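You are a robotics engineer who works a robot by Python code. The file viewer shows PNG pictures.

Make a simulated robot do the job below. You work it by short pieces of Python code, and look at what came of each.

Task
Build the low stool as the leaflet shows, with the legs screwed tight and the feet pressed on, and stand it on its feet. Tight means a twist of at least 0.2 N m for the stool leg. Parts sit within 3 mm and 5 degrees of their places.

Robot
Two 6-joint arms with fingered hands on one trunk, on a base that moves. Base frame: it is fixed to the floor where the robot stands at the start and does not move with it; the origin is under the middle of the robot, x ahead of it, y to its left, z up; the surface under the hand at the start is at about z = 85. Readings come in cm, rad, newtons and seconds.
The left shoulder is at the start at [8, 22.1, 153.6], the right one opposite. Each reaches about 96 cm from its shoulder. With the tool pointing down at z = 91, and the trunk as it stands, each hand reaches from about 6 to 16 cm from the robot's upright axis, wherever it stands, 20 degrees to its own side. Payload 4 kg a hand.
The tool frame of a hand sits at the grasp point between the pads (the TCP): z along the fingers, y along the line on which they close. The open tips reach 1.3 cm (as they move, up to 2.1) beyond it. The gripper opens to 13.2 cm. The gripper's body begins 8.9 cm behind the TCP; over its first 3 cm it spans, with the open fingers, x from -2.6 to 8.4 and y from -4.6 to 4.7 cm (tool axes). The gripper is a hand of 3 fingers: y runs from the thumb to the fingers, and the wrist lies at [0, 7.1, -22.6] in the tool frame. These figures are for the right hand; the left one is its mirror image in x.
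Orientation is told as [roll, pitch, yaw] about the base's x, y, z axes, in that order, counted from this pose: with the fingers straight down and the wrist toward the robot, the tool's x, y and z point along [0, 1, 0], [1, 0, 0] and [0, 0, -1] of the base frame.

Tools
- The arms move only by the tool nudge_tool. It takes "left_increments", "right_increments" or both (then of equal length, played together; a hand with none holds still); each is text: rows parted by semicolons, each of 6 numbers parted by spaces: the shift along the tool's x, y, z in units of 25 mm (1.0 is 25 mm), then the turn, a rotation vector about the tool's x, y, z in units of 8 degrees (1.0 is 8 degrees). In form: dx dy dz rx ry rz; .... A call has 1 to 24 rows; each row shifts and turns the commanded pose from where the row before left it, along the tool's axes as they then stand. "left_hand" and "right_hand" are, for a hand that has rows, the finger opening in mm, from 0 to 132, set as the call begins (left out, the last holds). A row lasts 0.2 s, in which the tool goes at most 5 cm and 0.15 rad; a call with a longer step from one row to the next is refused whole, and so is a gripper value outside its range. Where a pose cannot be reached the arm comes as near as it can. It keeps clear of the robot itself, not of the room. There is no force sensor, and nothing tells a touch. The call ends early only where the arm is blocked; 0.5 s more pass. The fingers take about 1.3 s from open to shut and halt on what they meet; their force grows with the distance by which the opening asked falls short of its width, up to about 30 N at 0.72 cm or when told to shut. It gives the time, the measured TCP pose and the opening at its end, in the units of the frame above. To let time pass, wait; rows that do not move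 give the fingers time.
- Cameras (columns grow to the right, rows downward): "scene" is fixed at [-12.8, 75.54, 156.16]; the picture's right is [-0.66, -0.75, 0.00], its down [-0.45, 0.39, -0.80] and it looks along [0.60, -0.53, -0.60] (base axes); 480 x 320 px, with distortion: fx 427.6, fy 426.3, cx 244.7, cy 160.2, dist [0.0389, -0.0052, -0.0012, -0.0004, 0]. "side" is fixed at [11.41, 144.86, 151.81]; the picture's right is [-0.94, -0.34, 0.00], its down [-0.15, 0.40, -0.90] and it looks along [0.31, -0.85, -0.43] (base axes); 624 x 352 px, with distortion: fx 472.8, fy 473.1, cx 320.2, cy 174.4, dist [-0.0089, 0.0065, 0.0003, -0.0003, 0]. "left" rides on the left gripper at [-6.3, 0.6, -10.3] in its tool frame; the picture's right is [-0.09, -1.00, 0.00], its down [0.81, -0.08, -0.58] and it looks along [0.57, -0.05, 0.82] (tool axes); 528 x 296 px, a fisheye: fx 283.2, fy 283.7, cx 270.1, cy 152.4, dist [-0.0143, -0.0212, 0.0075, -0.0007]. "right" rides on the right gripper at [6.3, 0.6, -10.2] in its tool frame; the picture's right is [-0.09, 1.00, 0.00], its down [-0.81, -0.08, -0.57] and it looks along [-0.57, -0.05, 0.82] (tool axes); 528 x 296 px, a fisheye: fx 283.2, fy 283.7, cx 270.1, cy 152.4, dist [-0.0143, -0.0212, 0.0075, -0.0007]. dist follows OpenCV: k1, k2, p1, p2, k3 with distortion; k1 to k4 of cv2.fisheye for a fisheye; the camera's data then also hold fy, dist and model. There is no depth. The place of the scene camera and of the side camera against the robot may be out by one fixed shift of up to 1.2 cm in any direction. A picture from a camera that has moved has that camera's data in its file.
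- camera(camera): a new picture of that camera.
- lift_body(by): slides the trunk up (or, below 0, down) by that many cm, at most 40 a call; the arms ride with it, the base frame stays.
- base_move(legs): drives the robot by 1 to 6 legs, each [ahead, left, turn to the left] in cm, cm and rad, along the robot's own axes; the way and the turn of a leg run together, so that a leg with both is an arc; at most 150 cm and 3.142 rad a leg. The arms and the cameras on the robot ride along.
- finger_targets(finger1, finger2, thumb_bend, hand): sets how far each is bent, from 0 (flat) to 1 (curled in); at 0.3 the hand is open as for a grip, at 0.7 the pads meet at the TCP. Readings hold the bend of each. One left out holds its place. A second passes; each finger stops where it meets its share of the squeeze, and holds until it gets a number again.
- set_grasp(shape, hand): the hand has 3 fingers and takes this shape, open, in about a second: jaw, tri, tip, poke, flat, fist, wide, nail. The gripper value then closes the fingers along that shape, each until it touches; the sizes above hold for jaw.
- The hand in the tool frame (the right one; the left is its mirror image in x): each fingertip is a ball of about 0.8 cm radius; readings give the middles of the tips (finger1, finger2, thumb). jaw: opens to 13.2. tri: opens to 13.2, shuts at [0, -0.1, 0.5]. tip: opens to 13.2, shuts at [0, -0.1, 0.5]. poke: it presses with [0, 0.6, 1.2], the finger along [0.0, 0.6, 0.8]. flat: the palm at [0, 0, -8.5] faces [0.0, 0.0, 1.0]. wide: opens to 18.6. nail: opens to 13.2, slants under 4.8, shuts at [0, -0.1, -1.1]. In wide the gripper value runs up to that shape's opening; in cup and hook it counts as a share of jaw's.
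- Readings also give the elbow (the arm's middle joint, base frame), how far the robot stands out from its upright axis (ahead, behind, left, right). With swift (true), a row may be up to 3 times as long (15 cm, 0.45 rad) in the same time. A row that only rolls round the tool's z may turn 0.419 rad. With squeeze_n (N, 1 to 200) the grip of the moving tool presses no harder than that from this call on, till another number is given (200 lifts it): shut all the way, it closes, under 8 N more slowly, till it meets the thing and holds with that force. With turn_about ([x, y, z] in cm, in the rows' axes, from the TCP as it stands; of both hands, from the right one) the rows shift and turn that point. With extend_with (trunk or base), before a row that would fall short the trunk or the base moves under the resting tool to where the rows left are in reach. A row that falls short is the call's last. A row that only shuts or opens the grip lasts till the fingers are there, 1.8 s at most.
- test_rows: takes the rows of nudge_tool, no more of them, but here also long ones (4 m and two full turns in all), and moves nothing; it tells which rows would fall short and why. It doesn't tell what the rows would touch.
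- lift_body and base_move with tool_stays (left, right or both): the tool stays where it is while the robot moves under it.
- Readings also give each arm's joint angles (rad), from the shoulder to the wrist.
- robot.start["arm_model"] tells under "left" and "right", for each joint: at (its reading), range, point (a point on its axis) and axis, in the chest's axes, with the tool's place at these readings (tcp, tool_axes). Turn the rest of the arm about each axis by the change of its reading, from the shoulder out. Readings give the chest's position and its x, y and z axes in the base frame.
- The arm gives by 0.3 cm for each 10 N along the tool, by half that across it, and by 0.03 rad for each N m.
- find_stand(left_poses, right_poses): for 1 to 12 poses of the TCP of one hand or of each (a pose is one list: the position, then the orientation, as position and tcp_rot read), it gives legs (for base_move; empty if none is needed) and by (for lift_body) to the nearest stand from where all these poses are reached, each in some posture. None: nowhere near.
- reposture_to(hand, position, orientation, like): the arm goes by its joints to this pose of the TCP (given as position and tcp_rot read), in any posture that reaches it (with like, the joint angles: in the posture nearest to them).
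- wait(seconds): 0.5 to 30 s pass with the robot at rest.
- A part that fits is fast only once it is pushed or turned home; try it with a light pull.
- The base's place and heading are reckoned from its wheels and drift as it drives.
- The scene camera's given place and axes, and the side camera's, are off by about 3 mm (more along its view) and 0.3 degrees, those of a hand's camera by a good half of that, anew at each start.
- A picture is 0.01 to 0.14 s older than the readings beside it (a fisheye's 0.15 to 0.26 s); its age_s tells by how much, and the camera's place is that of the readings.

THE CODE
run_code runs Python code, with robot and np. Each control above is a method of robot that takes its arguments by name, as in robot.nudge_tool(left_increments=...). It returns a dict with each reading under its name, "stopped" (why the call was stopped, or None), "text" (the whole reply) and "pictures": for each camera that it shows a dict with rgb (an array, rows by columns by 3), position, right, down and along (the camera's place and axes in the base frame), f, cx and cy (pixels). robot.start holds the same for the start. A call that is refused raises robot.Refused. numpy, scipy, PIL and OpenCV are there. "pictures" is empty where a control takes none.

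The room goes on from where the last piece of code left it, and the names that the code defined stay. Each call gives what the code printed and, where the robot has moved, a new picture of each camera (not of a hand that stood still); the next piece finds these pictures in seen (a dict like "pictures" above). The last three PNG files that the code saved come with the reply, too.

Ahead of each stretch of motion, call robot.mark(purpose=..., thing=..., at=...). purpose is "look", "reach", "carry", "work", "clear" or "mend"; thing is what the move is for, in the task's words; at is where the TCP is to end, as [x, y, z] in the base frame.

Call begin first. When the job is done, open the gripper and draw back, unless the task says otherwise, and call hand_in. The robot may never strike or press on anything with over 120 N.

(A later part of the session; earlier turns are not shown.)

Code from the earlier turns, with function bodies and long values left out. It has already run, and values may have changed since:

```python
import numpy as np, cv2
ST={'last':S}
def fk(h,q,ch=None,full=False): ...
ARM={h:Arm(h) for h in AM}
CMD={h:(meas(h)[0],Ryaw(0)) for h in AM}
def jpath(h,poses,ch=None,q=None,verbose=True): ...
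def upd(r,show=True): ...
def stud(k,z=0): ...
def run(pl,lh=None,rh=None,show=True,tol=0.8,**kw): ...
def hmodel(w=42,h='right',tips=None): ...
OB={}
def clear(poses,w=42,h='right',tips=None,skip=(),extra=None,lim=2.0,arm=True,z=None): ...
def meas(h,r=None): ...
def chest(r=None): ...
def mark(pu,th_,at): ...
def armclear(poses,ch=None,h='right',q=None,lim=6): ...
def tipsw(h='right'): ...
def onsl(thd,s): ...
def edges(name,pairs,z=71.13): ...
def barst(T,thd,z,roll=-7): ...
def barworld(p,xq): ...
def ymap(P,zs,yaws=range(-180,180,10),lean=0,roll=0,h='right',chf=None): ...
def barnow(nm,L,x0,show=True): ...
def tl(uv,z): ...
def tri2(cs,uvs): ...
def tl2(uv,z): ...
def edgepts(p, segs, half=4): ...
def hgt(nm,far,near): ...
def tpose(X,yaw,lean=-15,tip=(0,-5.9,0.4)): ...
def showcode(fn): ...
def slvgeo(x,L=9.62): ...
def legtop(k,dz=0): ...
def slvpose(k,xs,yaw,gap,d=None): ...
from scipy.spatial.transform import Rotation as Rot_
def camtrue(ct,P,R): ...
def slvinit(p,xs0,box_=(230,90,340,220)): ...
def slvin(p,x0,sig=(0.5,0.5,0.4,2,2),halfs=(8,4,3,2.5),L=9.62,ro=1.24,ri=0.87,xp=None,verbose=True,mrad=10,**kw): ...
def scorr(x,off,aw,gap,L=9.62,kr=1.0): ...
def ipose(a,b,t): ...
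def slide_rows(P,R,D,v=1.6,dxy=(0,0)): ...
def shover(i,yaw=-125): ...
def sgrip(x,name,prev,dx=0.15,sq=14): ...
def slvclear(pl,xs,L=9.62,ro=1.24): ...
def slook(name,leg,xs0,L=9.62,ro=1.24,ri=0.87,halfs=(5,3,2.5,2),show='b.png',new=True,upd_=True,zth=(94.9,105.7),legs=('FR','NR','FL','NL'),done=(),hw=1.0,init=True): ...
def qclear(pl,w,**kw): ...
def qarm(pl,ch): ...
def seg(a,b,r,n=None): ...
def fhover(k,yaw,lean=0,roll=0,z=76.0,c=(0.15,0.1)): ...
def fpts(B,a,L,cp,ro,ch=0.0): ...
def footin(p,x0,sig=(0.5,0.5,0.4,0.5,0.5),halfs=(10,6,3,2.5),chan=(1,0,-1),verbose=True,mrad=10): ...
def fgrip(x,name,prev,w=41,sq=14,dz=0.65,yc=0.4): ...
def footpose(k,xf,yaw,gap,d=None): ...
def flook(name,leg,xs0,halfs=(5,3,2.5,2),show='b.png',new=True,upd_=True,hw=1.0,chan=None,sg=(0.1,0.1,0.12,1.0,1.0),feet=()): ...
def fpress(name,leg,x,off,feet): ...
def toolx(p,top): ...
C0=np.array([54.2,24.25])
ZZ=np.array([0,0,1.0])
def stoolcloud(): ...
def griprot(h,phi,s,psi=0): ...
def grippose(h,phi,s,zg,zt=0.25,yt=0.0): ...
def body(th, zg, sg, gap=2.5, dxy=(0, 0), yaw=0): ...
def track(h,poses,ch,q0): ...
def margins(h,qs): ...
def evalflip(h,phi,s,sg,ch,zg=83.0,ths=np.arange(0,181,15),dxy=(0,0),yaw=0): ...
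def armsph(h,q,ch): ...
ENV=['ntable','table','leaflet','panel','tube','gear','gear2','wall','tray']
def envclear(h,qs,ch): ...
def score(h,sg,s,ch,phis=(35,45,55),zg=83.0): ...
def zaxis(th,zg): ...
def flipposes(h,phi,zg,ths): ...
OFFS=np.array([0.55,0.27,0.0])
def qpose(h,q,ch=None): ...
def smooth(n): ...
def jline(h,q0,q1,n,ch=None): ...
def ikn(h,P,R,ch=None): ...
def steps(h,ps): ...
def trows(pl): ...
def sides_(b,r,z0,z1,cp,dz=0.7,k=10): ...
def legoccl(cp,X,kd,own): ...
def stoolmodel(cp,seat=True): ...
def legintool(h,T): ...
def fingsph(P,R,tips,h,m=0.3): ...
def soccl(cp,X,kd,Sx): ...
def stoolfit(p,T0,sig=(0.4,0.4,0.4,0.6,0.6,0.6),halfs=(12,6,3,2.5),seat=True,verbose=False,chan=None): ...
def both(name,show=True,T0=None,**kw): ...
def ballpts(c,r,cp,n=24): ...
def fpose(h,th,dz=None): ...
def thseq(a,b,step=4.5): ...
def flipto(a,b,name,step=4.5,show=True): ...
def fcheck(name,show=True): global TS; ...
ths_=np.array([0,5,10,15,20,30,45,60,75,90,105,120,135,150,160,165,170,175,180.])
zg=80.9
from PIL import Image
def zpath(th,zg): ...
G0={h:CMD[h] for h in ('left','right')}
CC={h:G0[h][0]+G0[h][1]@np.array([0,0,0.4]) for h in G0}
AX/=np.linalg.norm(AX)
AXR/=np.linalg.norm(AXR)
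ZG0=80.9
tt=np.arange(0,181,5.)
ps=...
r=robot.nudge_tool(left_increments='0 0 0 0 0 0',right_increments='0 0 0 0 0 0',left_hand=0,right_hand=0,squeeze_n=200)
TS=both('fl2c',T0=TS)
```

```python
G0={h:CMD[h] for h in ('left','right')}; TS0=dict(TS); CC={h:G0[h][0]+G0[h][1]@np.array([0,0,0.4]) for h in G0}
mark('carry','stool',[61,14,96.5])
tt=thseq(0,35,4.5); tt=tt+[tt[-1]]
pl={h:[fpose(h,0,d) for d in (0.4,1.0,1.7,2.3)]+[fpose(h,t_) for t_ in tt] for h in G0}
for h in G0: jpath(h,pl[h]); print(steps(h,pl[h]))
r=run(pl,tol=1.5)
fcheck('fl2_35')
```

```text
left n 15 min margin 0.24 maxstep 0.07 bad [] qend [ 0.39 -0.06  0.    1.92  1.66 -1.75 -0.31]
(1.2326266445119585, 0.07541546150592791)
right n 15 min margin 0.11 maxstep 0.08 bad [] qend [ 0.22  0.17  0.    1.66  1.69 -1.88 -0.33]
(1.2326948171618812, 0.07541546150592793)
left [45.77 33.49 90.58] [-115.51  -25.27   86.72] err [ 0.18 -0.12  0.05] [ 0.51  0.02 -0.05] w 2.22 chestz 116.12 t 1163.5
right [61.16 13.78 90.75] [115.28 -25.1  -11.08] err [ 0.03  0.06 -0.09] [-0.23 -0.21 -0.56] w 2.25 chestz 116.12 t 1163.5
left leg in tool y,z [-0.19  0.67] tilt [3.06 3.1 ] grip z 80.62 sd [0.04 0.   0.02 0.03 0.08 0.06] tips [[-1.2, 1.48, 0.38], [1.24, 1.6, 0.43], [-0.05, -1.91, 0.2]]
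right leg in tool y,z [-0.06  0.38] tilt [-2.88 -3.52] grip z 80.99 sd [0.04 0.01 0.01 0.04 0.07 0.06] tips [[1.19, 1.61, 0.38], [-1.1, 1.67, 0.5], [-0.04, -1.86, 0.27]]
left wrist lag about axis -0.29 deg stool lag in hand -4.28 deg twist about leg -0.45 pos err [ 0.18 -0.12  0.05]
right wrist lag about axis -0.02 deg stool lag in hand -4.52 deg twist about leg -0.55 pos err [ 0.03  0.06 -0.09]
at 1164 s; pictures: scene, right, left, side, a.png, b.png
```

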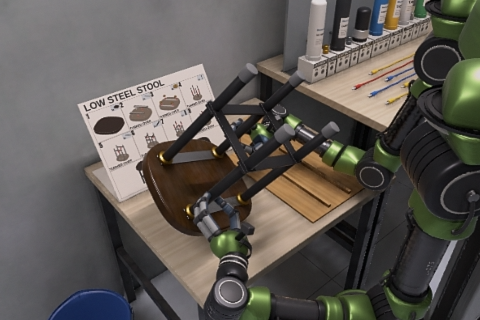

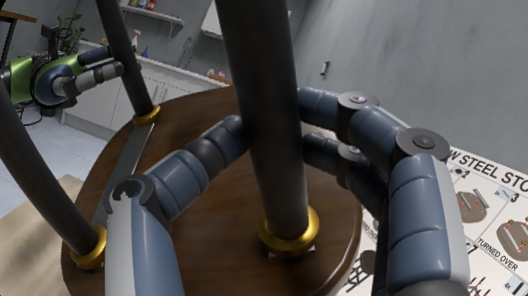

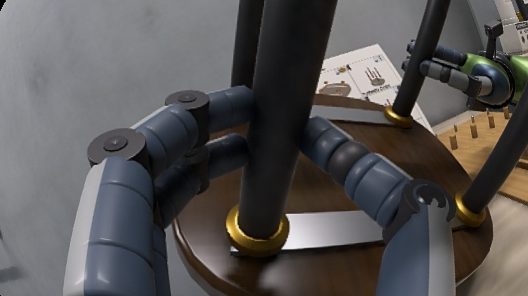

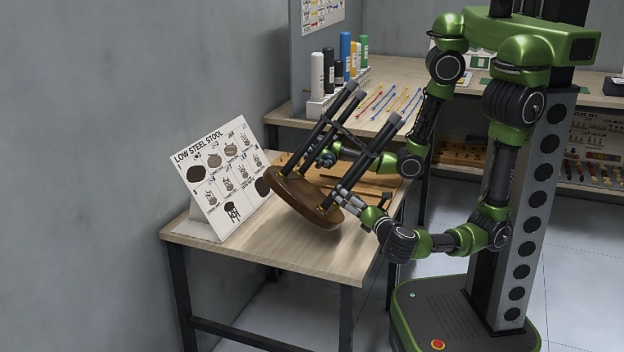

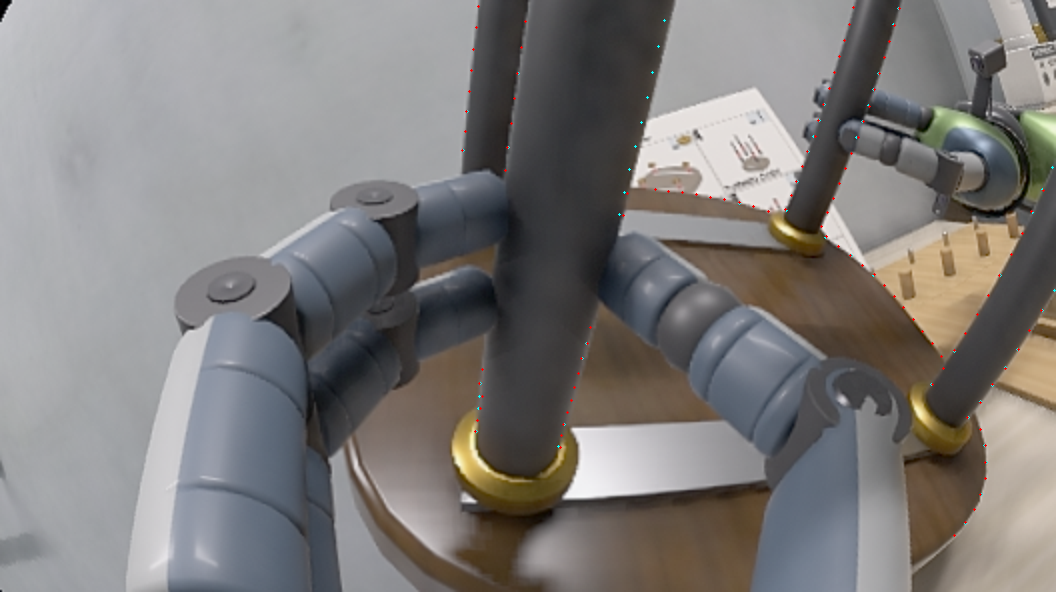

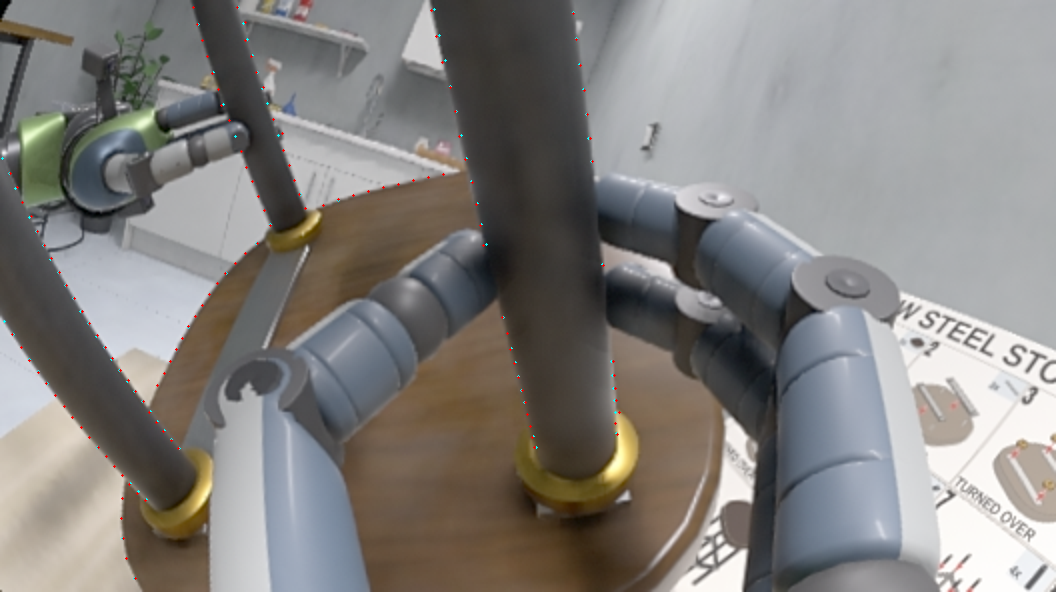

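```python
tt=thseq(35,150,5.6); tt=tt+[tt[-1]]
print(len(tt))
pl={h:[fpose(h,t_) for t_ in tt] for h in G0}
for h in G0: jpath(h,pl[h]); print(steps(h,pl[h]))
r=run(pl,tol=1.5)
fcheck('fl2_150')
```

```text
24
left n 24 min margin 0.26 maxstep 0.10 bad [] qend [ 0.31  0.47  0.    1.59  1.69 -1.74 -2.11]
(0.6832993116176661, 0.09512458008499948)
right n 24 min margin 0.12 maxstep 0.11 bad [] qend [ 0.12  0.69  0.    1.22  1.71 -1.85 -2.25]
(0.6832609690993308, 0.09512458008499952)
left [ 46.04  34.01 102.47] [110.75 -21.14 171.06] err [ 0.09  0.12 -0.05] [ 0.67 -0.38 -0.01] w 2.22 chestz 116.15 t 1168.8
right [ 61.44  14.1  102.53] [-110.98  -21.2   -95.53] err [-0.05  0.1  -0.3 ] [ 0.24 -0.47 -0.39] w 2.36 chestz 116.15 t 1168.8
left leg in tool y,z [-0.43  0.56] tilt [6.38 5.61] grip z 80.59 sd [0.04 0.01 0.02 0.02 0.09 0.06] tips [[-1.2, 1.16, 0.13], [1.24, 1.24, 0.37], [-0.01, -1.88, 0.24]]
right leg in tool y,z [-0.22  0.36] tilt [-5.96 -5.8 ] grip z 81.02 sd [0.05 0.01 0.01 0.04 0.07 0.08] tips [[1.24, 1.38, 0.32], [-1.16, 1.61, 0.4], [-0.02, -2.01, 0.24]]
left wrist lag about axis -0.71 deg stool lag in hand -8.38 deg twist about leg -0.57 pos err [ 0.09  0.12 -0.05]
right wrist lag about axis -0.52 deg stool lag in hand -8.28 deg twist about leg -0.04 pos err [-0.05  0.1  -0.3 ]
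at 1169 s; pictures: scene, right, left, side, a.png, b.png
```

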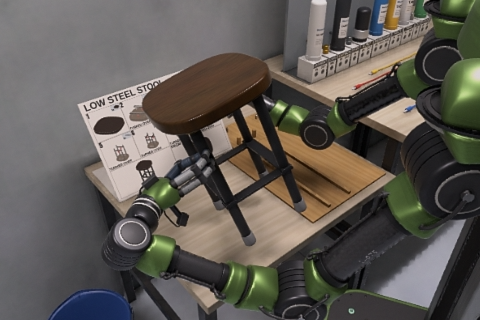

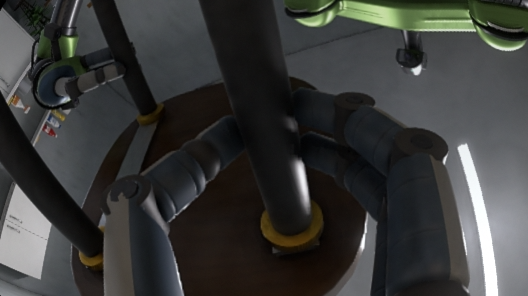

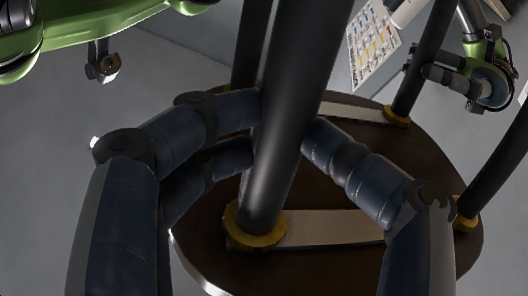

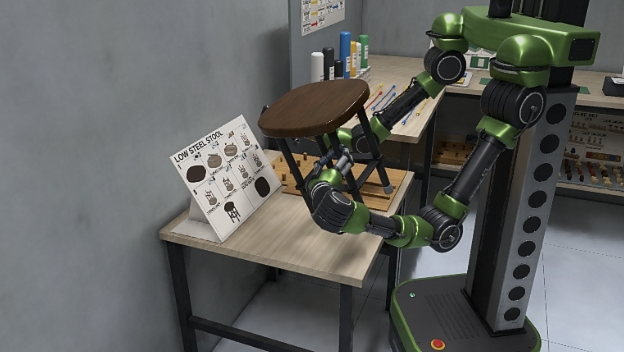

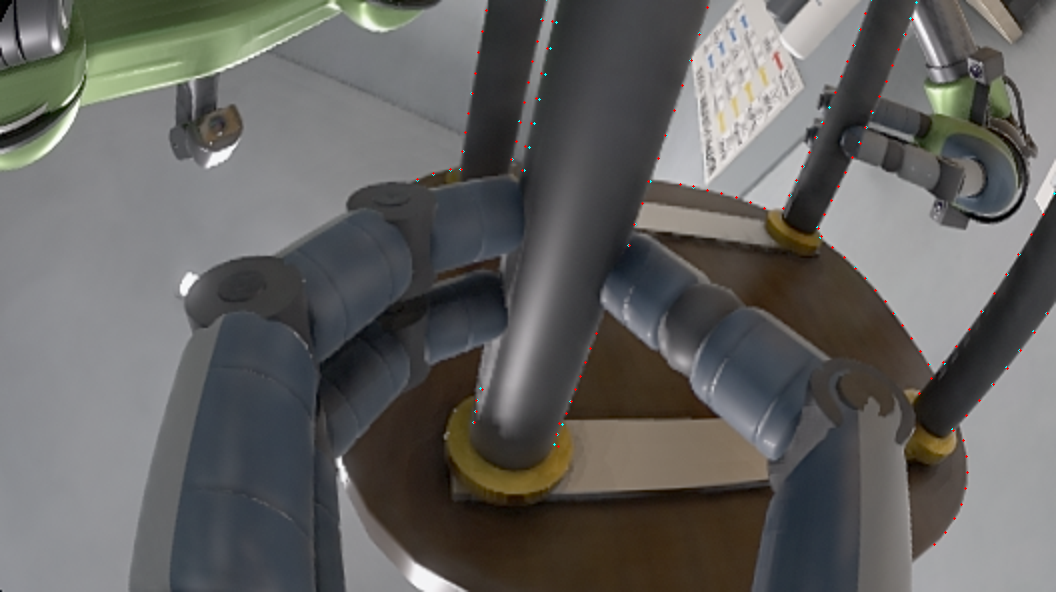

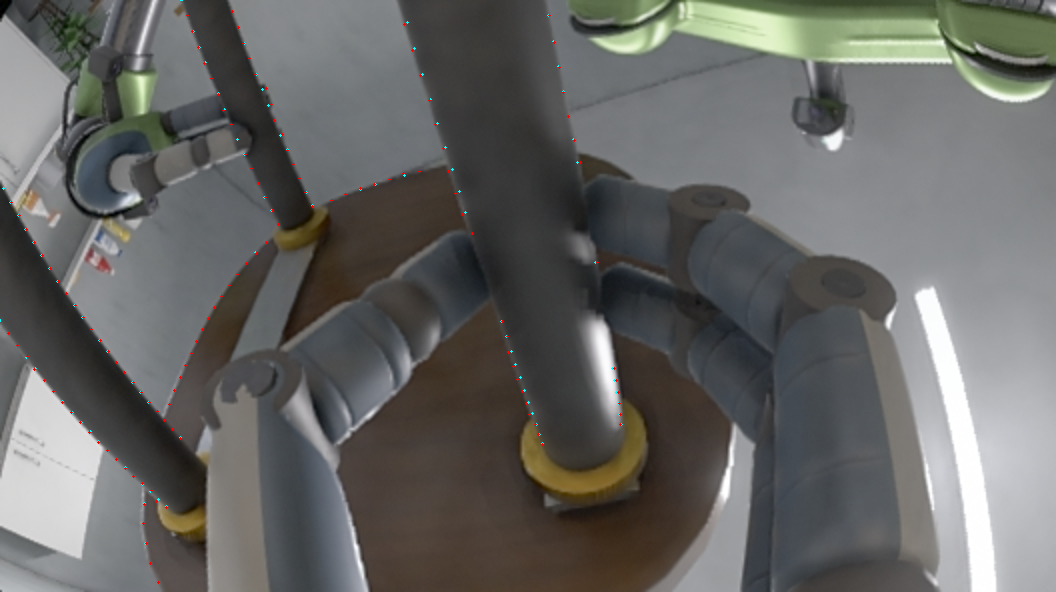

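```python
tt=thseq(150,173,4.5); tt=tt+[tt[-1]]
zz_=np.interp(tt,[150,157,173],[102.9,102.2,98.9])
pl={h:[fpose(h,t_,z_-ZG0) for t_,z_ in zip(tt,zz_)] for h in G0}
for h in G0: jpath(h,pl[h]); print(steps(h,pl[h]))
r=run(pl,tol=1.5)
fcheck('fl2_173')
def stoolpose(h):
    P,R=meas(h); Ps,Rs=TS[h]
    Q=R@Rs.T; t=P+OFFS-Q@Ps
    return Q,t
for h in G0:
    Q,t=stoolpose(h)
    print(h,'down axis',Q@ZZ,'tilt about axis',np.degrees(np.arcsin((Q@ZZ)@np.cross(ZZ,AXR))),'across',np.degrees(np.arcsin((Q@ZZ)@AXR)))
    for n in ('FR','NR','FL','NL'):
        b=stud(n,0); print('  ',n,Q@np.r_[b[:2],107.25]+t)
```

```text
left n 9 min margin 0.26 maxstep 0.07 bad [] qend [ 0.3   0.51  0.    1.54  1.67 -1.75 -2.53]
(0.7608367617041395, 0.06580749638667173)
right n 9 min margin 0.14 maxstep 0.08 bad [] qend [ 0.11  0.73  0.    1.16  1.68 -1.87 -2.69]
(0.7608927494117979, 0.06580749638667176)
left [45.83 33.8  98.82] [ 94.77  -5.04 174.56] err [-0.15 -0.11  0.2 ] [ 0.02 -0.07 -0.14] w 2.14 chestz 116.15 t 1172.1
right [61.44 13.82 98.93] [-94.88  -5.56 -99.32] err [-0.08 -0.2   0.  ] [-0.42  0.17 -0.45] w 2.33 chestz 116.15 t 1172.1
left leg in tool y,z [-0.32  0.56] tilt [4.55 3.58] grip z 80.60 sd [0.05 0.01 0.02 0.03 0.1  0.08] tips [[-1.24, 1.25, 0.31], [1.18, 1.33, 0.4], [0.04, -1.78, 0.27]]
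right leg in tool y,z [-0.13  0.41] tilt [-4.31 -4.08] grip z 80.74 sd [0.05 0.01 0.01 0.04 0.07 0.08] tips [[1.2, 1.51, 0.4], [-1.19, 1.63, 0.48], [0.02, -1.88, 0.34]]
left wrist lag about axis -0.07 deg stool lag in hand -5.69 deg twist about leg -0.26 pos err [-0.15 -0.11  0.2 ]
right wrist lag about axis 0.39 deg stool lag in hand -5.94 deg twist about leg 0.05 pos err [-0.08 -0.2   0.  ]
left down axis [-0.01 -0.02 -1.  ] tilt about axis -1.1855998969802595 across 0.5146668025991673
   FR [61.3  13.9  72.41]
   NR [64.83 28.47 72.08]
   FL [42.83 18.37 72.52]
   NL [46.37 32.95 72.19]
right down axis [-0.02 -0.02 -1.  ] tilt about axis -1.4753637106293518 across 0.26619048471040596
   FR [61.15 13.77 72.45]
   NR [64.6  28.37 72.1 ]
   FL [42.66 18.15 72.68]
   NL [46.11 32.74 72.34]
at 1172 s; pictures: scene, right, left, side, a.png, b.png
```

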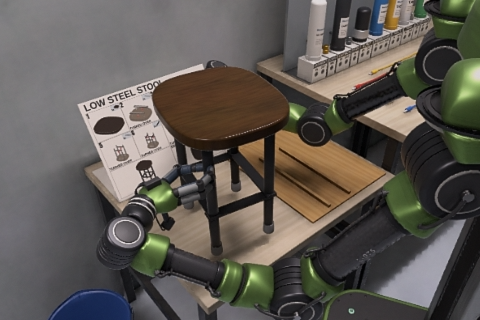

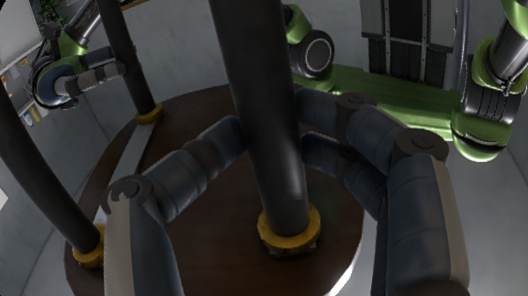

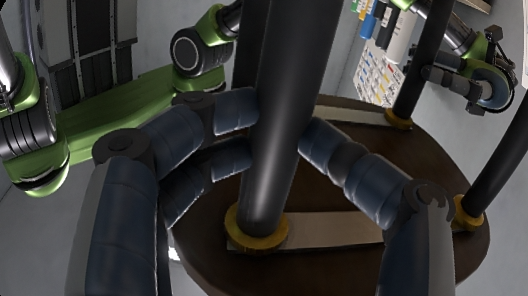

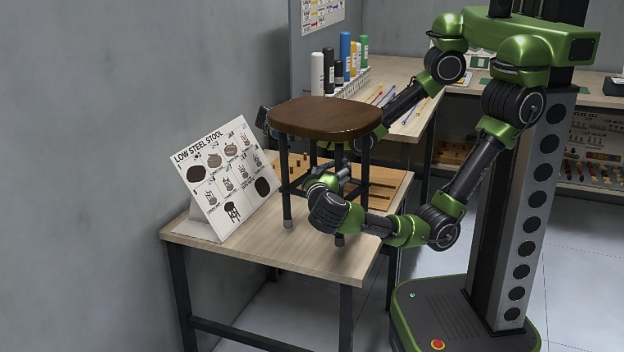

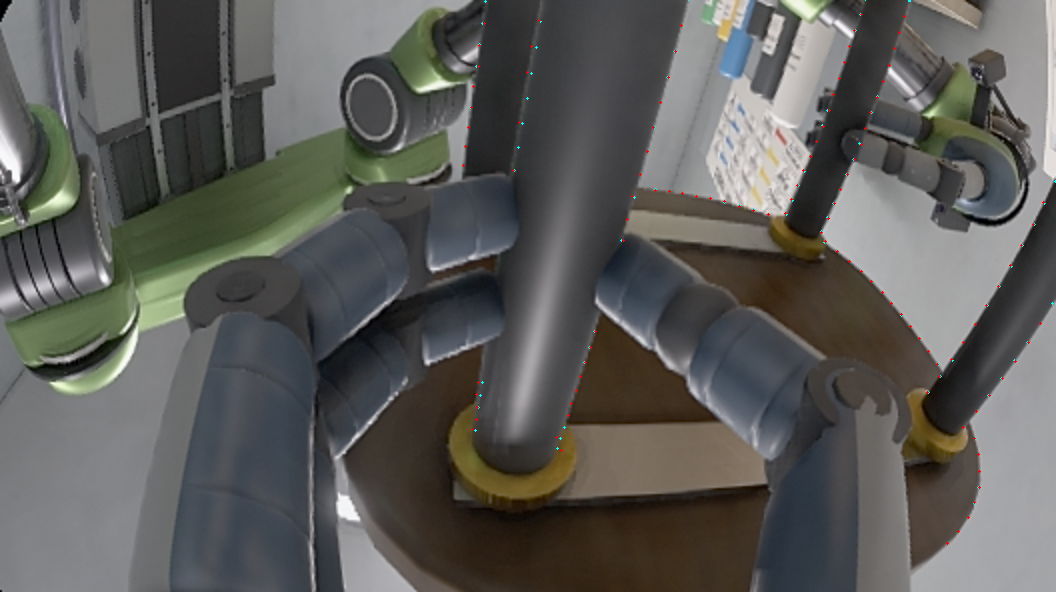

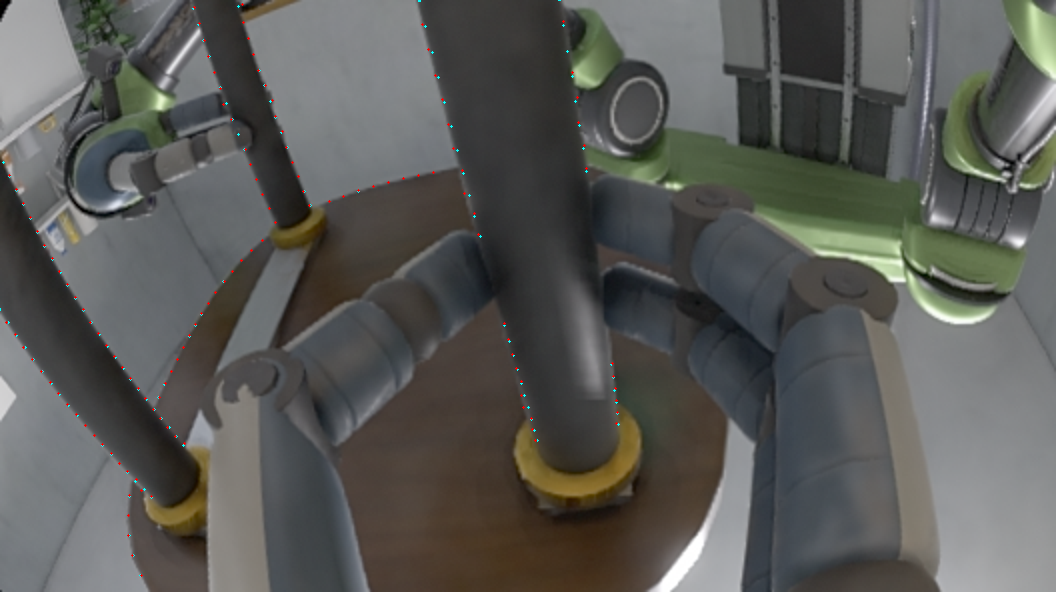

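```python
dd_=[0.3,0.8,1.3,1.7,2.0,2.2,2.35,2.45,2.45]
tt=[173.3,173.7,174.1,174.3,174.3,174.3,174.3,174.3,174.3]
pl={h:[fpose(h,t_,98.9-d_-ZG0) for t_,d_ in zip(tt,dd_)] for h in G0}
r=run(pl,tol=1.5)
fcheck('fl2_down')
for h in G0:
    Q,t=stoolpose(h)
    print(h,'down axis',Q@ZZ,'tilt about axis',np.degrees(np.arcsin((Q@ZZ)@np.cross(ZZ,AXR))),'across',np.degrees(np.arcsin((Q@ZZ)@AXR)))
    for n in ('FR','NR','FL','NL'):
        b=stud(n,0); print('  ',n,Q@np.r_[b[:2],107.25]+t)
```

```text
left [45.88 33.76 96.43] [ 93.85  -4.24 174.62] err [-0.1  -0.15  0.25] [ 0.06  0.08 -0.16] w 2.13 chestz 116.16 t 1174.0
right [61.27 13.89 96.48] [-93.97  -4.35 -99.14] err [-0.25 -0.13 -0.01] [-0.17  0.1  -0.2 ] w 2.33 chestz 116.16 t 1174.0
left leg in tool y,z [-0.29  0.58] tilt [4.27 3.7 ] grip z 80.60 sd [0.05 0.01 0.02 0.03 0.1  0.07] tips [[-1.24, 1.25, 0.31], [1.2, 1.43, 0.39], [0.04, -1.78, 0.27]]
right leg in tool y,z [-0.11  0.43] tilt [-4.35 -3.68] grip z 80.71 sd [0.05 0.01 0.01 0.04 0.07 0.08] tips [[1.2, 1.51, 0.4], [-1.17, 1.73, 0.45], [0.02, -1.88, 0.34]]
left wrist lag about axis 0.02 deg stool lag in hand -5.57 deg twist about leg -0.55 pos err [-0.1  -0.15  0.25]
right wrist lag about axis 0.19 deg stool lag in hand -5.71 deg twist about leg -0.22 pos err [-0.25 -0.13 -0.01]
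left down axis [-0. -0. -1.] tilt about axis -0.09911916563274223 across 0.12367985634814582
   FR [61.5  14.21 69.85]
   NR [65.11 28.77 69.81]
   FL [43.06 18.79 69.84]
   NL [46.67 33.35 69.8 ]
right down axis [-0.  0. -1.] tilt about axis -0.21190763862842643 across -0.19353593600069594
   FR [61.29 14.34 69.96]
   NR [64.75 28.94 69.95]
   FL [42.8  18.73 70.06]
   NL [46.27 33.33 70.05]
at 1174 s; pictures: scene, right, left, side, a.png, b.png
```

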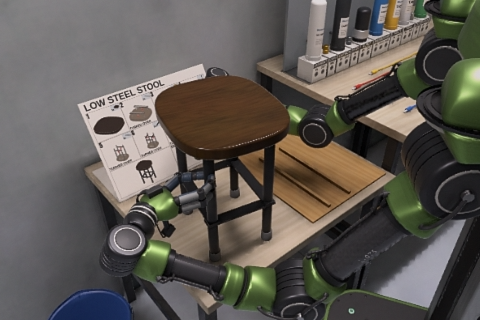

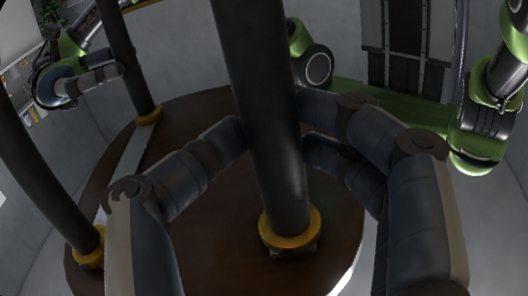

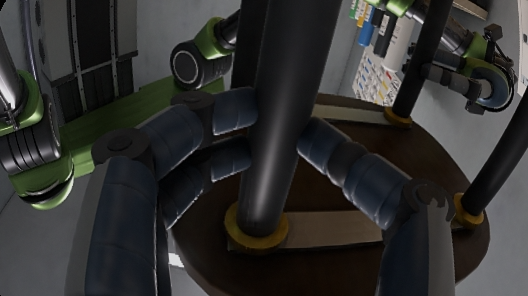

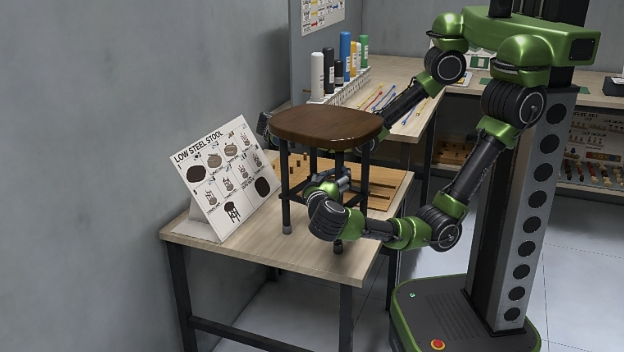

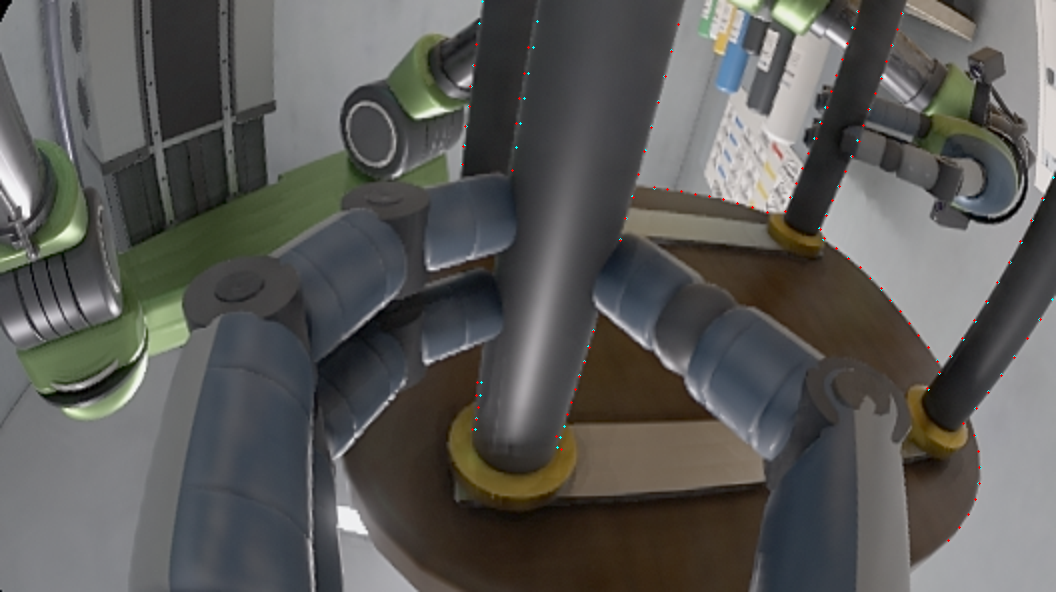

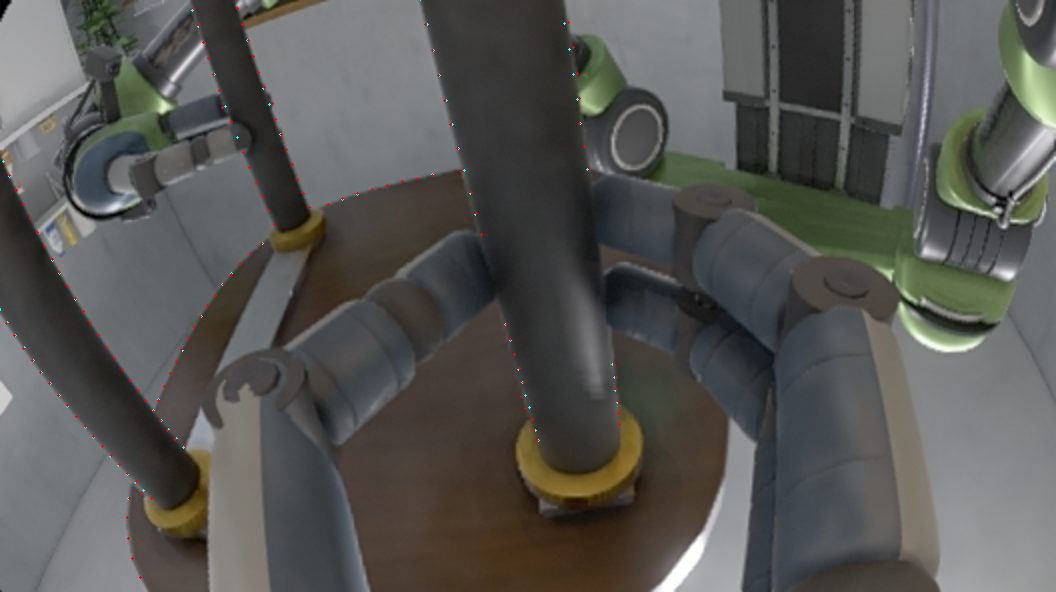

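```python
pl={h:[fpose(h,174.3,98.9-d_-ZG0) for d_ in (2.6,2.68)] for h in G0}
r=run(pl,tol=1.5)
fcheck('fl2_down2',show=False)
Qs=[];ts_=[]
for h in G0:
    Q,t=stoolpose(h); Qs.append(Q); ts_.append(t)
    print(h,'down axis',Q@ZZ,[ (Q@np.r_[stud(n,0)[:2],107.25]+t).round(2) for n in ('FR','NR','FL','NL')])
```

```text
left [45.91 33.77 96.37] [ 93.85  -4.13 174.62] err [-0.07 -0.14  0.42] [ 0.05 -0.04 -0.16] w 2.14 chestz 116.07 t 1174.7
right [61.32 13.88 96.47] [-94.08  -4.3  -99.2 ] err [-0.2  -0.14  0.21] [-0.09  0.21 -0.27] w 2.32 chestz 116.07 t 1174.7
left leg in tool y,z [-0.27  0.58] tilt [4.4  3.96] grip z 80.60 sd [0.05 0.01 0.02 0.03 0.1  0.07] tips [[-1.18, 1.3, 0.35], [1.2, 1.43, 0.39], [0.04, -1.78, 0.27]]
right leg in tool y,z [-0.05  0.43] tilt [-4.55 -3.82] grip z 80.69 sd [0.05 0.01 0.01 0.04 0.07 0.08] tips [[1.22, 1.57, 0.48], [-1.17, 1.73, 0.45], [0.02, -1.88, 0.34]]
left wrist lag about axis -0.06 deg stool lag in hand -5.84 deg twist about leg -0.48 pos err [-0.07 -0.14  0.42]
right wrist lag about axis 0.22 deg stool lag in hand -5.94 deg twist about leg -0.21 pos err [-0.2  -0.14  0.21]
left down axis [ 0.  0. -1.] [array([61.64, 14.35, 69.79]), array([65.24, 28.91, 69.82]), array([43.2 , 18.91, 69.71]), array([46.8 , 33.47, 69.75])]
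right down axis [-0.  0. -1.] [array([61.36, 14.39, 69.94]), array([64.84, 28.98, 69.99]), array([42.88, 18.8 , 70.03]), array([46.35, 33.39, 70.09])]
at 1175 s; pictures: scene, side
```

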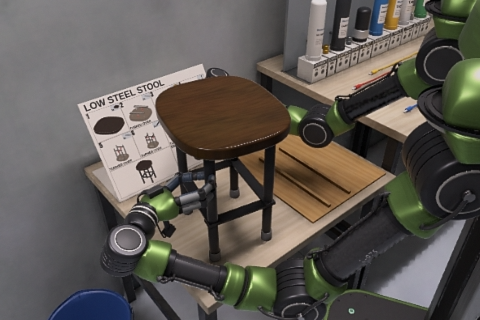

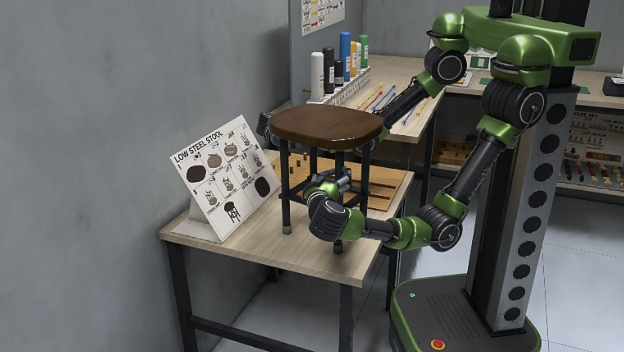

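```python
QF=Rot_.from_matrix(np.array(Qs)).mean().as_matrix()
cF=np.mean([Q_@np.r_[C0,88.7]+t_ for Q_,t_ in zip(Qs,ts_)],axis=0); cF[2]=88.7
STK=['stFR','stNR','stFL','stNL','seat','discFR','discNR','discFL','discNL','LFR','TFR','LFL','TFL','LNL','TNL','LNR','TNR','BF','BN','BL','BR','SFL','SNL','SNR','SFR','FFL','FNL','FNR','FFR']
if 'OB_OLD' not in globals(): OB_OLD=dict(OB)
for k in STK:
    OB[k]=(lambda f_: (lambda p: f_((np.asarray(p)-cF)@QF+np.r_[C0,88.7])))(OB_OLD[k])
print(cF)
for h in G0:
    P,R=CMD[h]; print(h,P,R.T.round(2), ST['last'][h+'_joint angles'])
    print('wrist',P+R@np.array([0,7.1,-22.6]))
    for w_ in (40,60,80,100,130):
        print(w_,end=' '); clear([(P+OFFS,R)],w_,h,lim=4)
    armclear([CMD[h]],h=h,lim=10)
```

```text
[54.03 23.84 88.7 ]
left [45.98 33.91 95.95] [[ 0.08  0.06  1.  ]
 [-0.99  0.09  0.07]
 [-0.09 -0.99  0.07]] [0.305, 0.476, 0.0, 1.534, 1.667, -1.761, -2.597]
wrist [40.88 57.02 94.93]
40 clear: [('LNL', (0.72, 0, (-0.0, -2.8, 0.4)))]
60 clear: [('LNL', (1.71, 0, (-0.0, -3.8, 0.4)))]
80 clear: [('LNL', (2.7, 0, (-0.0, -4.8, 0.4)))]
100 clear: [('LNL', (3.69, 0, (-0.0, -5.8, 0.4)))]
130 clear: []
 arm: [('seat', (9.3, 0))]
right [61.52 14.02 96.26] [[-0.08 -0.06 -1.  ]
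 [-0.16 -0.99  0.07]
 [-0.98  0.16  0.07]] [0.115, 0.695, 0.0, 1.164, 1.665, -1.866, -2.742]
wrist [82.68  3.41 95.24]
40 clear: [('LFR', (0.61, 0, (-1.2, 2.8, 0.5))), ('stFR', (3.59, 0, (-1.2, 2.8, 0.5)))]
60 clear: [('LFR', (1.6, 0, (-1.2, 3.8, 0.5)))]
80 clear: [('LFR', (2.6, 0, (-1.2, 4.8, 0.5)))]
100 clear: [('LFR', (3.6, 0, (-1.2, 5.8, 0.5)))]
130 clear: []
 arm: [('leaflet', (5.4, 0))]
at 1175 s; pictures: none, as the robot has not moved
```

```python
def bez(pts,n):
    from scipy.special import comb
    pts=np.array(pts); k=len(pts)-1
    s=np.r_[0.4,0.75,np.ones(n-4),0.75,0.4]; s=np.cumsum(s)/s.sum()
    return [sum(comb(k,i)*t**i*(1-t)**(k-i)*pts[i] for i in range(k+1)) for t in s],s
PL={}
P,R=CMD['right']
pts,s=bez([P,P-4.5*R[:,2],P-4.5*R[:,2]+np.array([0,-2,0]),P+np.array([3,-20,2])],14)
PL['right']=[(p_,Rot_.from_rotvec([0,0,-0.25*s_**1.5]).as_matrix()@R) for p_,s_ in zip(pts,s)]
P,R=CMD['left']
pts,s=bez([P,P-4.5*R[:,2],P-8*R[:,2],P+np.array([-7,17,2])],14)
PL['left']=[(p_,Rot_.from_rotvec([0,0,0.25*s_**1.5]).as_matrix()@R) for p_,s_ in zip(pts,s)]
for h in PL:
    jpath(h,PL[h]); print(steps(h,PL[h]))
    clear([(P+OFFS,R) for P,R in PL[h]],90,h,lim=6); armclear(PL[h],h=h,lim=10)
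    print('end'); clear([(P+OFFS,R) for P,R in PL[h][-1:]],90,h,lim=16); armclear(PL[h][-1:],h=h,lim=16,q=jpath(h,PL[h],verbose=False)[0][-1])
trows(PL)
```

```text
right n 14 min margin 0.01 maxstep 0.09 bad [] qend [ 0.53  0.58  0.    1.41  1.78 -2.   -2.58]
(3.3137344093834775, 0.0283666794275024)
clear: [('LFR', (3.14, 0, (-1.2, 5.4, 0.5))), ('leaflet', (3.36, 5, (0.0, 7.1, -22.6))), ('stFR', (5.18, 0, (-1.2, 5.4, 0.5))), ('discFR', (5.36, 0, (-1.2, 5.4, 0.5))), ('seat', (5.81, 0, (-1.2, 5.4, 0.5)))]
 arm: [('leaflet', (3.1, 5)), ('ntable', (3.4, 13)), ('tube', (8.0, 13)), ('gear', (8.1, 13)), ('panel', (9.4, 13))]
end
clear: [('seat', (8.98, 0, (0.0, -5.4, 0.4))), ('tube', (9.48, 0, (0.0, 7.1, -22.6))), ('gear', (9.56, 0, (0.0, 7.1, -22.6))), ('panel', (10.14, 0, (0.0, 7.1, -22.6))), ('ntable', (11.08, 0, (0.0, 7.1, -22.6))), ('LFR', (13.8, 0, (0.0, -5.4, 0.4))), ('discFR', (14.03, 0, (0.0, -5.4, 0.4))), ('stFR', (15.01, 0, (0.0, -5.4, 0.4))), ('leaflet', (15.15, 0, (0.0, 1.0, -14.0)))]
 arm: [('ntable', (3.4, 0)), ('tube', (8.0, 0)), ('gear', (8.1, 0)), ('panel', (9.4, 0)), ('tray', (10.2, 0)), ('tray1', (10.2, 0)), ('table', (10.7, 0)), ('rodA', (11.0, 0)), ('leaflet', (15.1, 0)), ('gear2', (15.7, 0)), ('wall', (15.8, 0))]
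left n 14 min margin 0.17 maxstep 0.05 bad [] qend [ 0.64  0.66  0.    1.26  1.68 -1.84 -2.68]
(2.373754753944131, 0.028366679427502418)
clear: [('LNL', (3.25, 0, (-0.0, -5.4, 0.4))), ('stNL', (5.6, 0, (1.2, 5.4, 0.5))), ('discNL', (5.76, 0, (1.2, 5.4, 0.5)))]
 arm: [('seat', (9.6, 0))]
end
clear: [('seat', (11.92, 0, (-0.0, -5.4, 0.4)))]
 arm: []
every row is in reach
left fingertips at the last pose, as now bent (base frame): [[38.1, 50.0, 97.0], [38.1, 50.1, 99.4], [41.2, 50.7, 98.0]]
right fingertips at the last pose, as now bent (base frame): [[63.4, -7.6, 97.3], [63.5, -7.6, 99.7], [65.0, -4.4, 98.2]]
at 1175 s; pictures: scene, side
```

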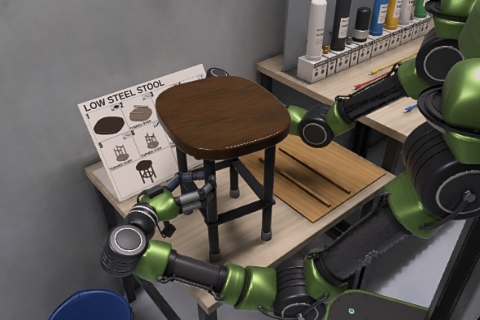

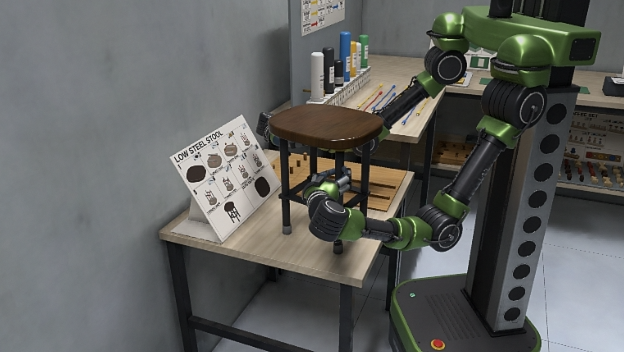

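```python
h='right'; P0_,R0_=CMD[h]; q0_=np.array(ST['last'][h+'_joint angles']); ch_=chest()
Sh=hmodel(90,h); res=[]
for dx in (-4,-1,2,5):
  for dy in (-16,-18,-20,-22):
    for dz in (0,4,8,12):
      for yw in (-0.5,-0.35,-0.2,-0.05):
        P=P0_+np.array([dx,dy,dz]); R=Rot_.from_rotvec([0,0,yw]).as_matrix()@R0_
        so=ARM[h].sols(P,R,ch_)
        if not so: continue
        q=min(so,key=lambda x:np.abs(x-q0_).sum()); m=ARM[h].margin(q)
        if m<0.08: continue
        pt=fk(h,q,ch_,True)[2]; Sx=np.array(seg(pt[1],pt[3],6)+seg(pt[3],pt[5],4.8)+seg(pt[5],pt[6],4.8))
        pp=np.r_[np.c_[P+OFFS+Sh[:,:3]@R.T,Sh[:,3]],Sx]
        ds=min((OB[k](pp[:,:3])-pp[:,3]).min() for k in ('seat','LFR','TFR'))
        de=min((OB[k](pp[:,:3])-pp[:,3]).min() for k in ENV)
        res.append((round(min(ds*0.7,de),1),round(ds,1),round(de,1),dx,dy,dz,yw,round(m,2)))
res.sort(reverse=True)
for x in res[:12]: print(x)
```

```text
(4.4, 9.3, 4.4, 5, -16, 0, -0.35, 0.12)
(4.4, 6.3, 4.5, 5, -16, 4, -0.35, 0.14)
(4.2, 8.4, 4.2, 2, -16, 0, -0.35, 0.13)
(4.2, 6.0, 4.5, 5, -18, 12, -0.35, 0.14)
(4.1, 8.7, 4.1, -4, -16, 0, -0.35, 0.15)
(4.1, 8.4, 4.1, -1, -16, 0, -0.35, 0.14)
(4.0, 6.0, 4.0, 5, -18, 8, -0.35, 0.12)
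(3.8, 5.4, 4.1, -4, -16, 4, -0.35, 0.17)
(3.8, 5.4, 3.8, 5, -16, 12, -0.5, 0.27)
(3.7, 7.6, 3.7, 5, -20, 12, -0.35, 0.12)
(3.7, 7.4, 3.7, 5, -18, 4, -0.35, 0.11)
(3.7, 7.2, 3.7, -4, -20, 12, -0.2, 0.08)
at 1175 s; pictures: none, as the robot has not moved
```

```python
res=[]
for dx in (-20,-15,-10,-5,0,5):
  for dy in (-13,-15,-17,-19,-21):
    for dz in (-4,0,4):
      for yw in (-0.8,-0.65,-0.5,-0.35,-0.2):
        P=P0_+np.array([dx,dy,dz]); R=Rot_.from_rotvec([0,0,yw]).as_matrix()@R0_
        so=ARM[h].sols(P,R,ch_)
        if not so: continue
        q=min(so,key=lambda x:np.abs(x-q0_).sum()); m=ARM[h].margin(q)
        if m<0.08: continue
        pt=fk(h,q,ch_,True)[2]; Sx=np.array(seg(pt[1],pt[3],6)+seg(pt[3],pt[5],4.8)+seg(pt[5],pt[6],4.8))
        pp=np.r_[np.c_[P+OFFS+Sh[:,:3]@R.T,Sh[:,3]],Sx]
        ds=min((OB[k](pp[:,:3])-pp[:,3]).min() for k in ('seat','LFR','TFR','LFL'))
        de=min(((OB[k](pp[:,:3])-pp[:,3]).min(),k) for k in ENV)
        res.append((round(min(ds*0.6,de[0]),1),round(ds,1),round(de[0],1),de[1],dx,dy,dz,yw,round(m,2),pt[3].round(0)))
res.sort(key=lambda x:-x[0])
for x in res[:12]: print(x)
```

```text
(5.7, 10.6, 5.7, 'table', -20, -13, -4, -0.35, 0.24, array([ 26., -21.,  78.]))
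(5.5, 12.6, 5.5, 'ntable', -20, -15, -4, -0.35, 0.19, array([ 26., -21.,  78.]))
(5.5, 9.2, 5.5, 'ntable', 5, -13, -4, -0.35, 0.16, array([ 49., -19.,  86.]))
(5.4, 11.1, 5.4, 'ntable', -20, -13, -4, -0.5, 0.32, array([ 23., -21.,  78.]))
(5.4, 9.3, 5.4, 'ntable', -20, -13, 0, -0.5, 0.25, array([ 25., -21.,  78.]))
(5.3, 8.8, 5.6, 'ntable', 5, -13, 0, -0.35, 0.17, array([ 49., -19.,  87.]))
(5.0, 11.7, 5.0, 'ntable', -20, -13, -4, -0.65, 0.26, array([ 20., -21.,  79.]))
(5.0, 9.5, 5.0, 'ntable', -20, -13, 0, -0.65, 0.17, array([ 22., -21.,  79.]))
(5.0, 14.6, 5.0, 'ntable', -20, -17, -4, -0.35, 0.13, array([ 26., -21.,  78.]))
(4.9, 13.1, 4.9, 'ntable', -20, -15, -4, -0.5, 0.26, array([ 23., -21.,  78.]))
(4.9, 10.4, 4.9, 'ntable', -20, -15, 0, -0.5, 0.25, array([ 25., -21.,  78.]))
(4.9, 11.9, 4.9, 'ntable', -15, -13, -4, -0.65, 0.38, array([ 25., -21.,  78.]))
at 1175 s; pictures: none, as the robot has not moved
```

```python
P,R=CMD['right']
pts,s=bez([P,P-4.0*R[:,2],P-4.0*R[:,2]+np.array([0,-2,0]),P+np.array([4,-16,-1])],13)
PL['right']=[(p_,Rot_.from_rotvec([0,0,-0.35*s_**1.3]).as_matrix()@R) for p_,s_ in zip(pts,s)]
P,R=CMD['left']
pts,s=bez([P,P-4.5*R[:,2],P-8*R[:,2],P+np.array([-7,17,0])],13)
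PL['left']=[(p_,Rot_.from_rotvec([0,0,0.25*s_**1.5]).as_matrix()@R) for p_,s_ in zip(pts,s)]
for h in PL:
    jpath(h,PL[h]); print(steps(h,PL[h]))
    clear([(P+OFFS,R) for P,R in PL[h]],90,h,lim=6); armclear(PL[h],h=h,lim=10)
    print('end'); clear([(P+OFFS,R) for P,R in PL[h][-1:]],90,h,lim=16)
trows(PL)
```

```text
right n 13 min margin 0.12 maxstep 0.08 bad [] qend [ 0.49  0.54  0.    1.39  1.7  -1.88 -2.67]
(2.7284308391959136, 0.038399607012483475)
clear: [('LFR', (3.13, 0, (-1.2, 5.4, 0.5))), ('leaflet', (4.0, 4, (0.0, 7.1, -22.6))), ('stFR', (5.17, 0, (-1.2, 5.4, 0.5))), ('discFR', (5.35, 0, (-1.2, 5.4, 0.5))), ('seat', (5.81, 0, (-1.2, 5.4, 0.5)))]
 arm: [('leaflet', (3.7, 4)), ('ntable', (4.3, 12)), ('tray', (9.3, 12)), ('tray1', (9.3, 12)), ('rodA', (9.6, 10)), ('table', (9.7, 12)), ('gear', (10.0, 12))]
end
clear: [('seat', (9.83, 0, (0.0, -5.4, 0.4))), ('ntable', (10.53, 0, (0.0, 7.1, -22.6))), ('LFR', (11.01, 0, (0.0, -5.4, 0.4))), ('gear', (11.22, 0, (0.0, 7.1, -22.6))), ('tube', (11.59, 0, (0.0, 7.1, -22.6))), ('leaflet', (12.13, 0, (0.0, 1.0, -14.0))), ('panel', (12.48, 0, (0.0, 7.1, -22.6))), ('discFR', (13.0, 0, (0.0, -5.4, 0.4))), ('stFR', (13.43, 0, (0.0, -5.4, 0.4))), ('BF', (14.6, 0, (0.0, -5.4, 0.4))), ('BR', (14.86, 0, (0.0, -5.4, 0.4))), ('tray', (15.05, 0, (6.9, 0.6, -11.2))), ('tray1', (15.05, 0, (6.9, 0.6, -11.2))), ('rodB', (15.47, 0, (6.9, 0.6, -11.2))), ('TFR', (15.52, 0, (0.0, -5.4, 0.4))), ('table', (15.53, 0, (6.9, 0.6, -11.2))), ('SFR', (15.96, 0, (0.0, -5.4, 0.4)))]
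left n 13 min margin 0.16 maxstep 0.05 bad [] qend [ 0.64  0.65  0.    1.23  1.67 -1.85 -2.73]
(2.489352484707649, 0.03066398910009395)
clear: [('LNL', (3.26, 0, (-0.0, -5.4, 0.4))), ('stNL', (5.6, 0, (1.2, 5.4, 0.5))), ('discNL', (5.77, 0, (1.2, 5.4, 0.5)))]
 arm: [('seat', (9.7, 0))]
end
clear: [('seat', (13.11, 0, (-0.0, -5.4, 0.4)))]
every row is in reach
left fingertips at the last pose, as now bent (base frame): [[38.1, 50.0, 95.0], [38.2, 50.1, 97.4], [41.2, 50.7, 96.0]]
right fingertips at the last pose, as now bent (base frame): [[64.3, -3.5, 94.2], [64.4, -3.5, 96.6], [66.2, -0.5, 95.2]]
at 1175 s; pictures: scene, side
```

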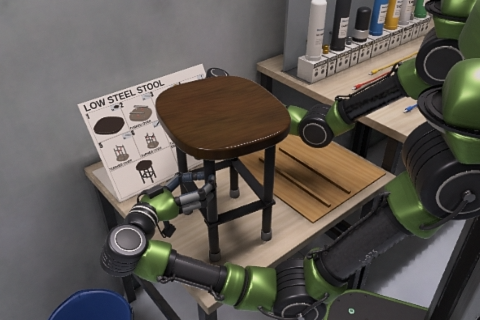

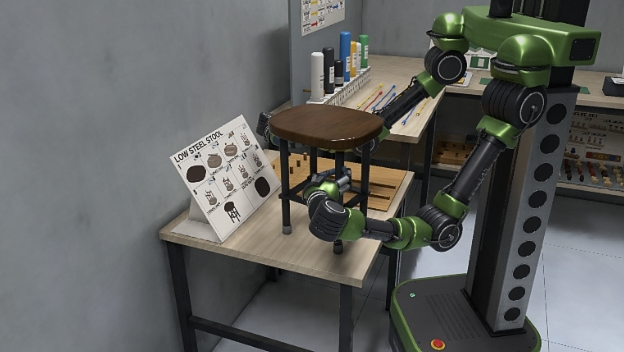

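```python
mark('clear','stool',[float(x) for x in PL['right'][-1][0].round(1)])
pl={h:[CMD[h]]*3+PL[h] for h in PL}
r=run(pl,lh=90,rh=90,tol=1.5)
```

```text
right [65.26 -1.91 95.26] [ -93.79   -4.7  -119.03] err [-0.27  0.07  0.  ] [-0.51  0.17 -0.02] w 8.96 chestz 116.23 t 1180.5
left [39.17 50.6  96.19] [  94.14   -4.3  -170.82] err [ 0.18 -0.31  0.24] [-0.25  0.1   0.1 ] w 9.01 chestz 116.23 t 1180.5
at 1181 s; pictures: scene, right, left, side
```

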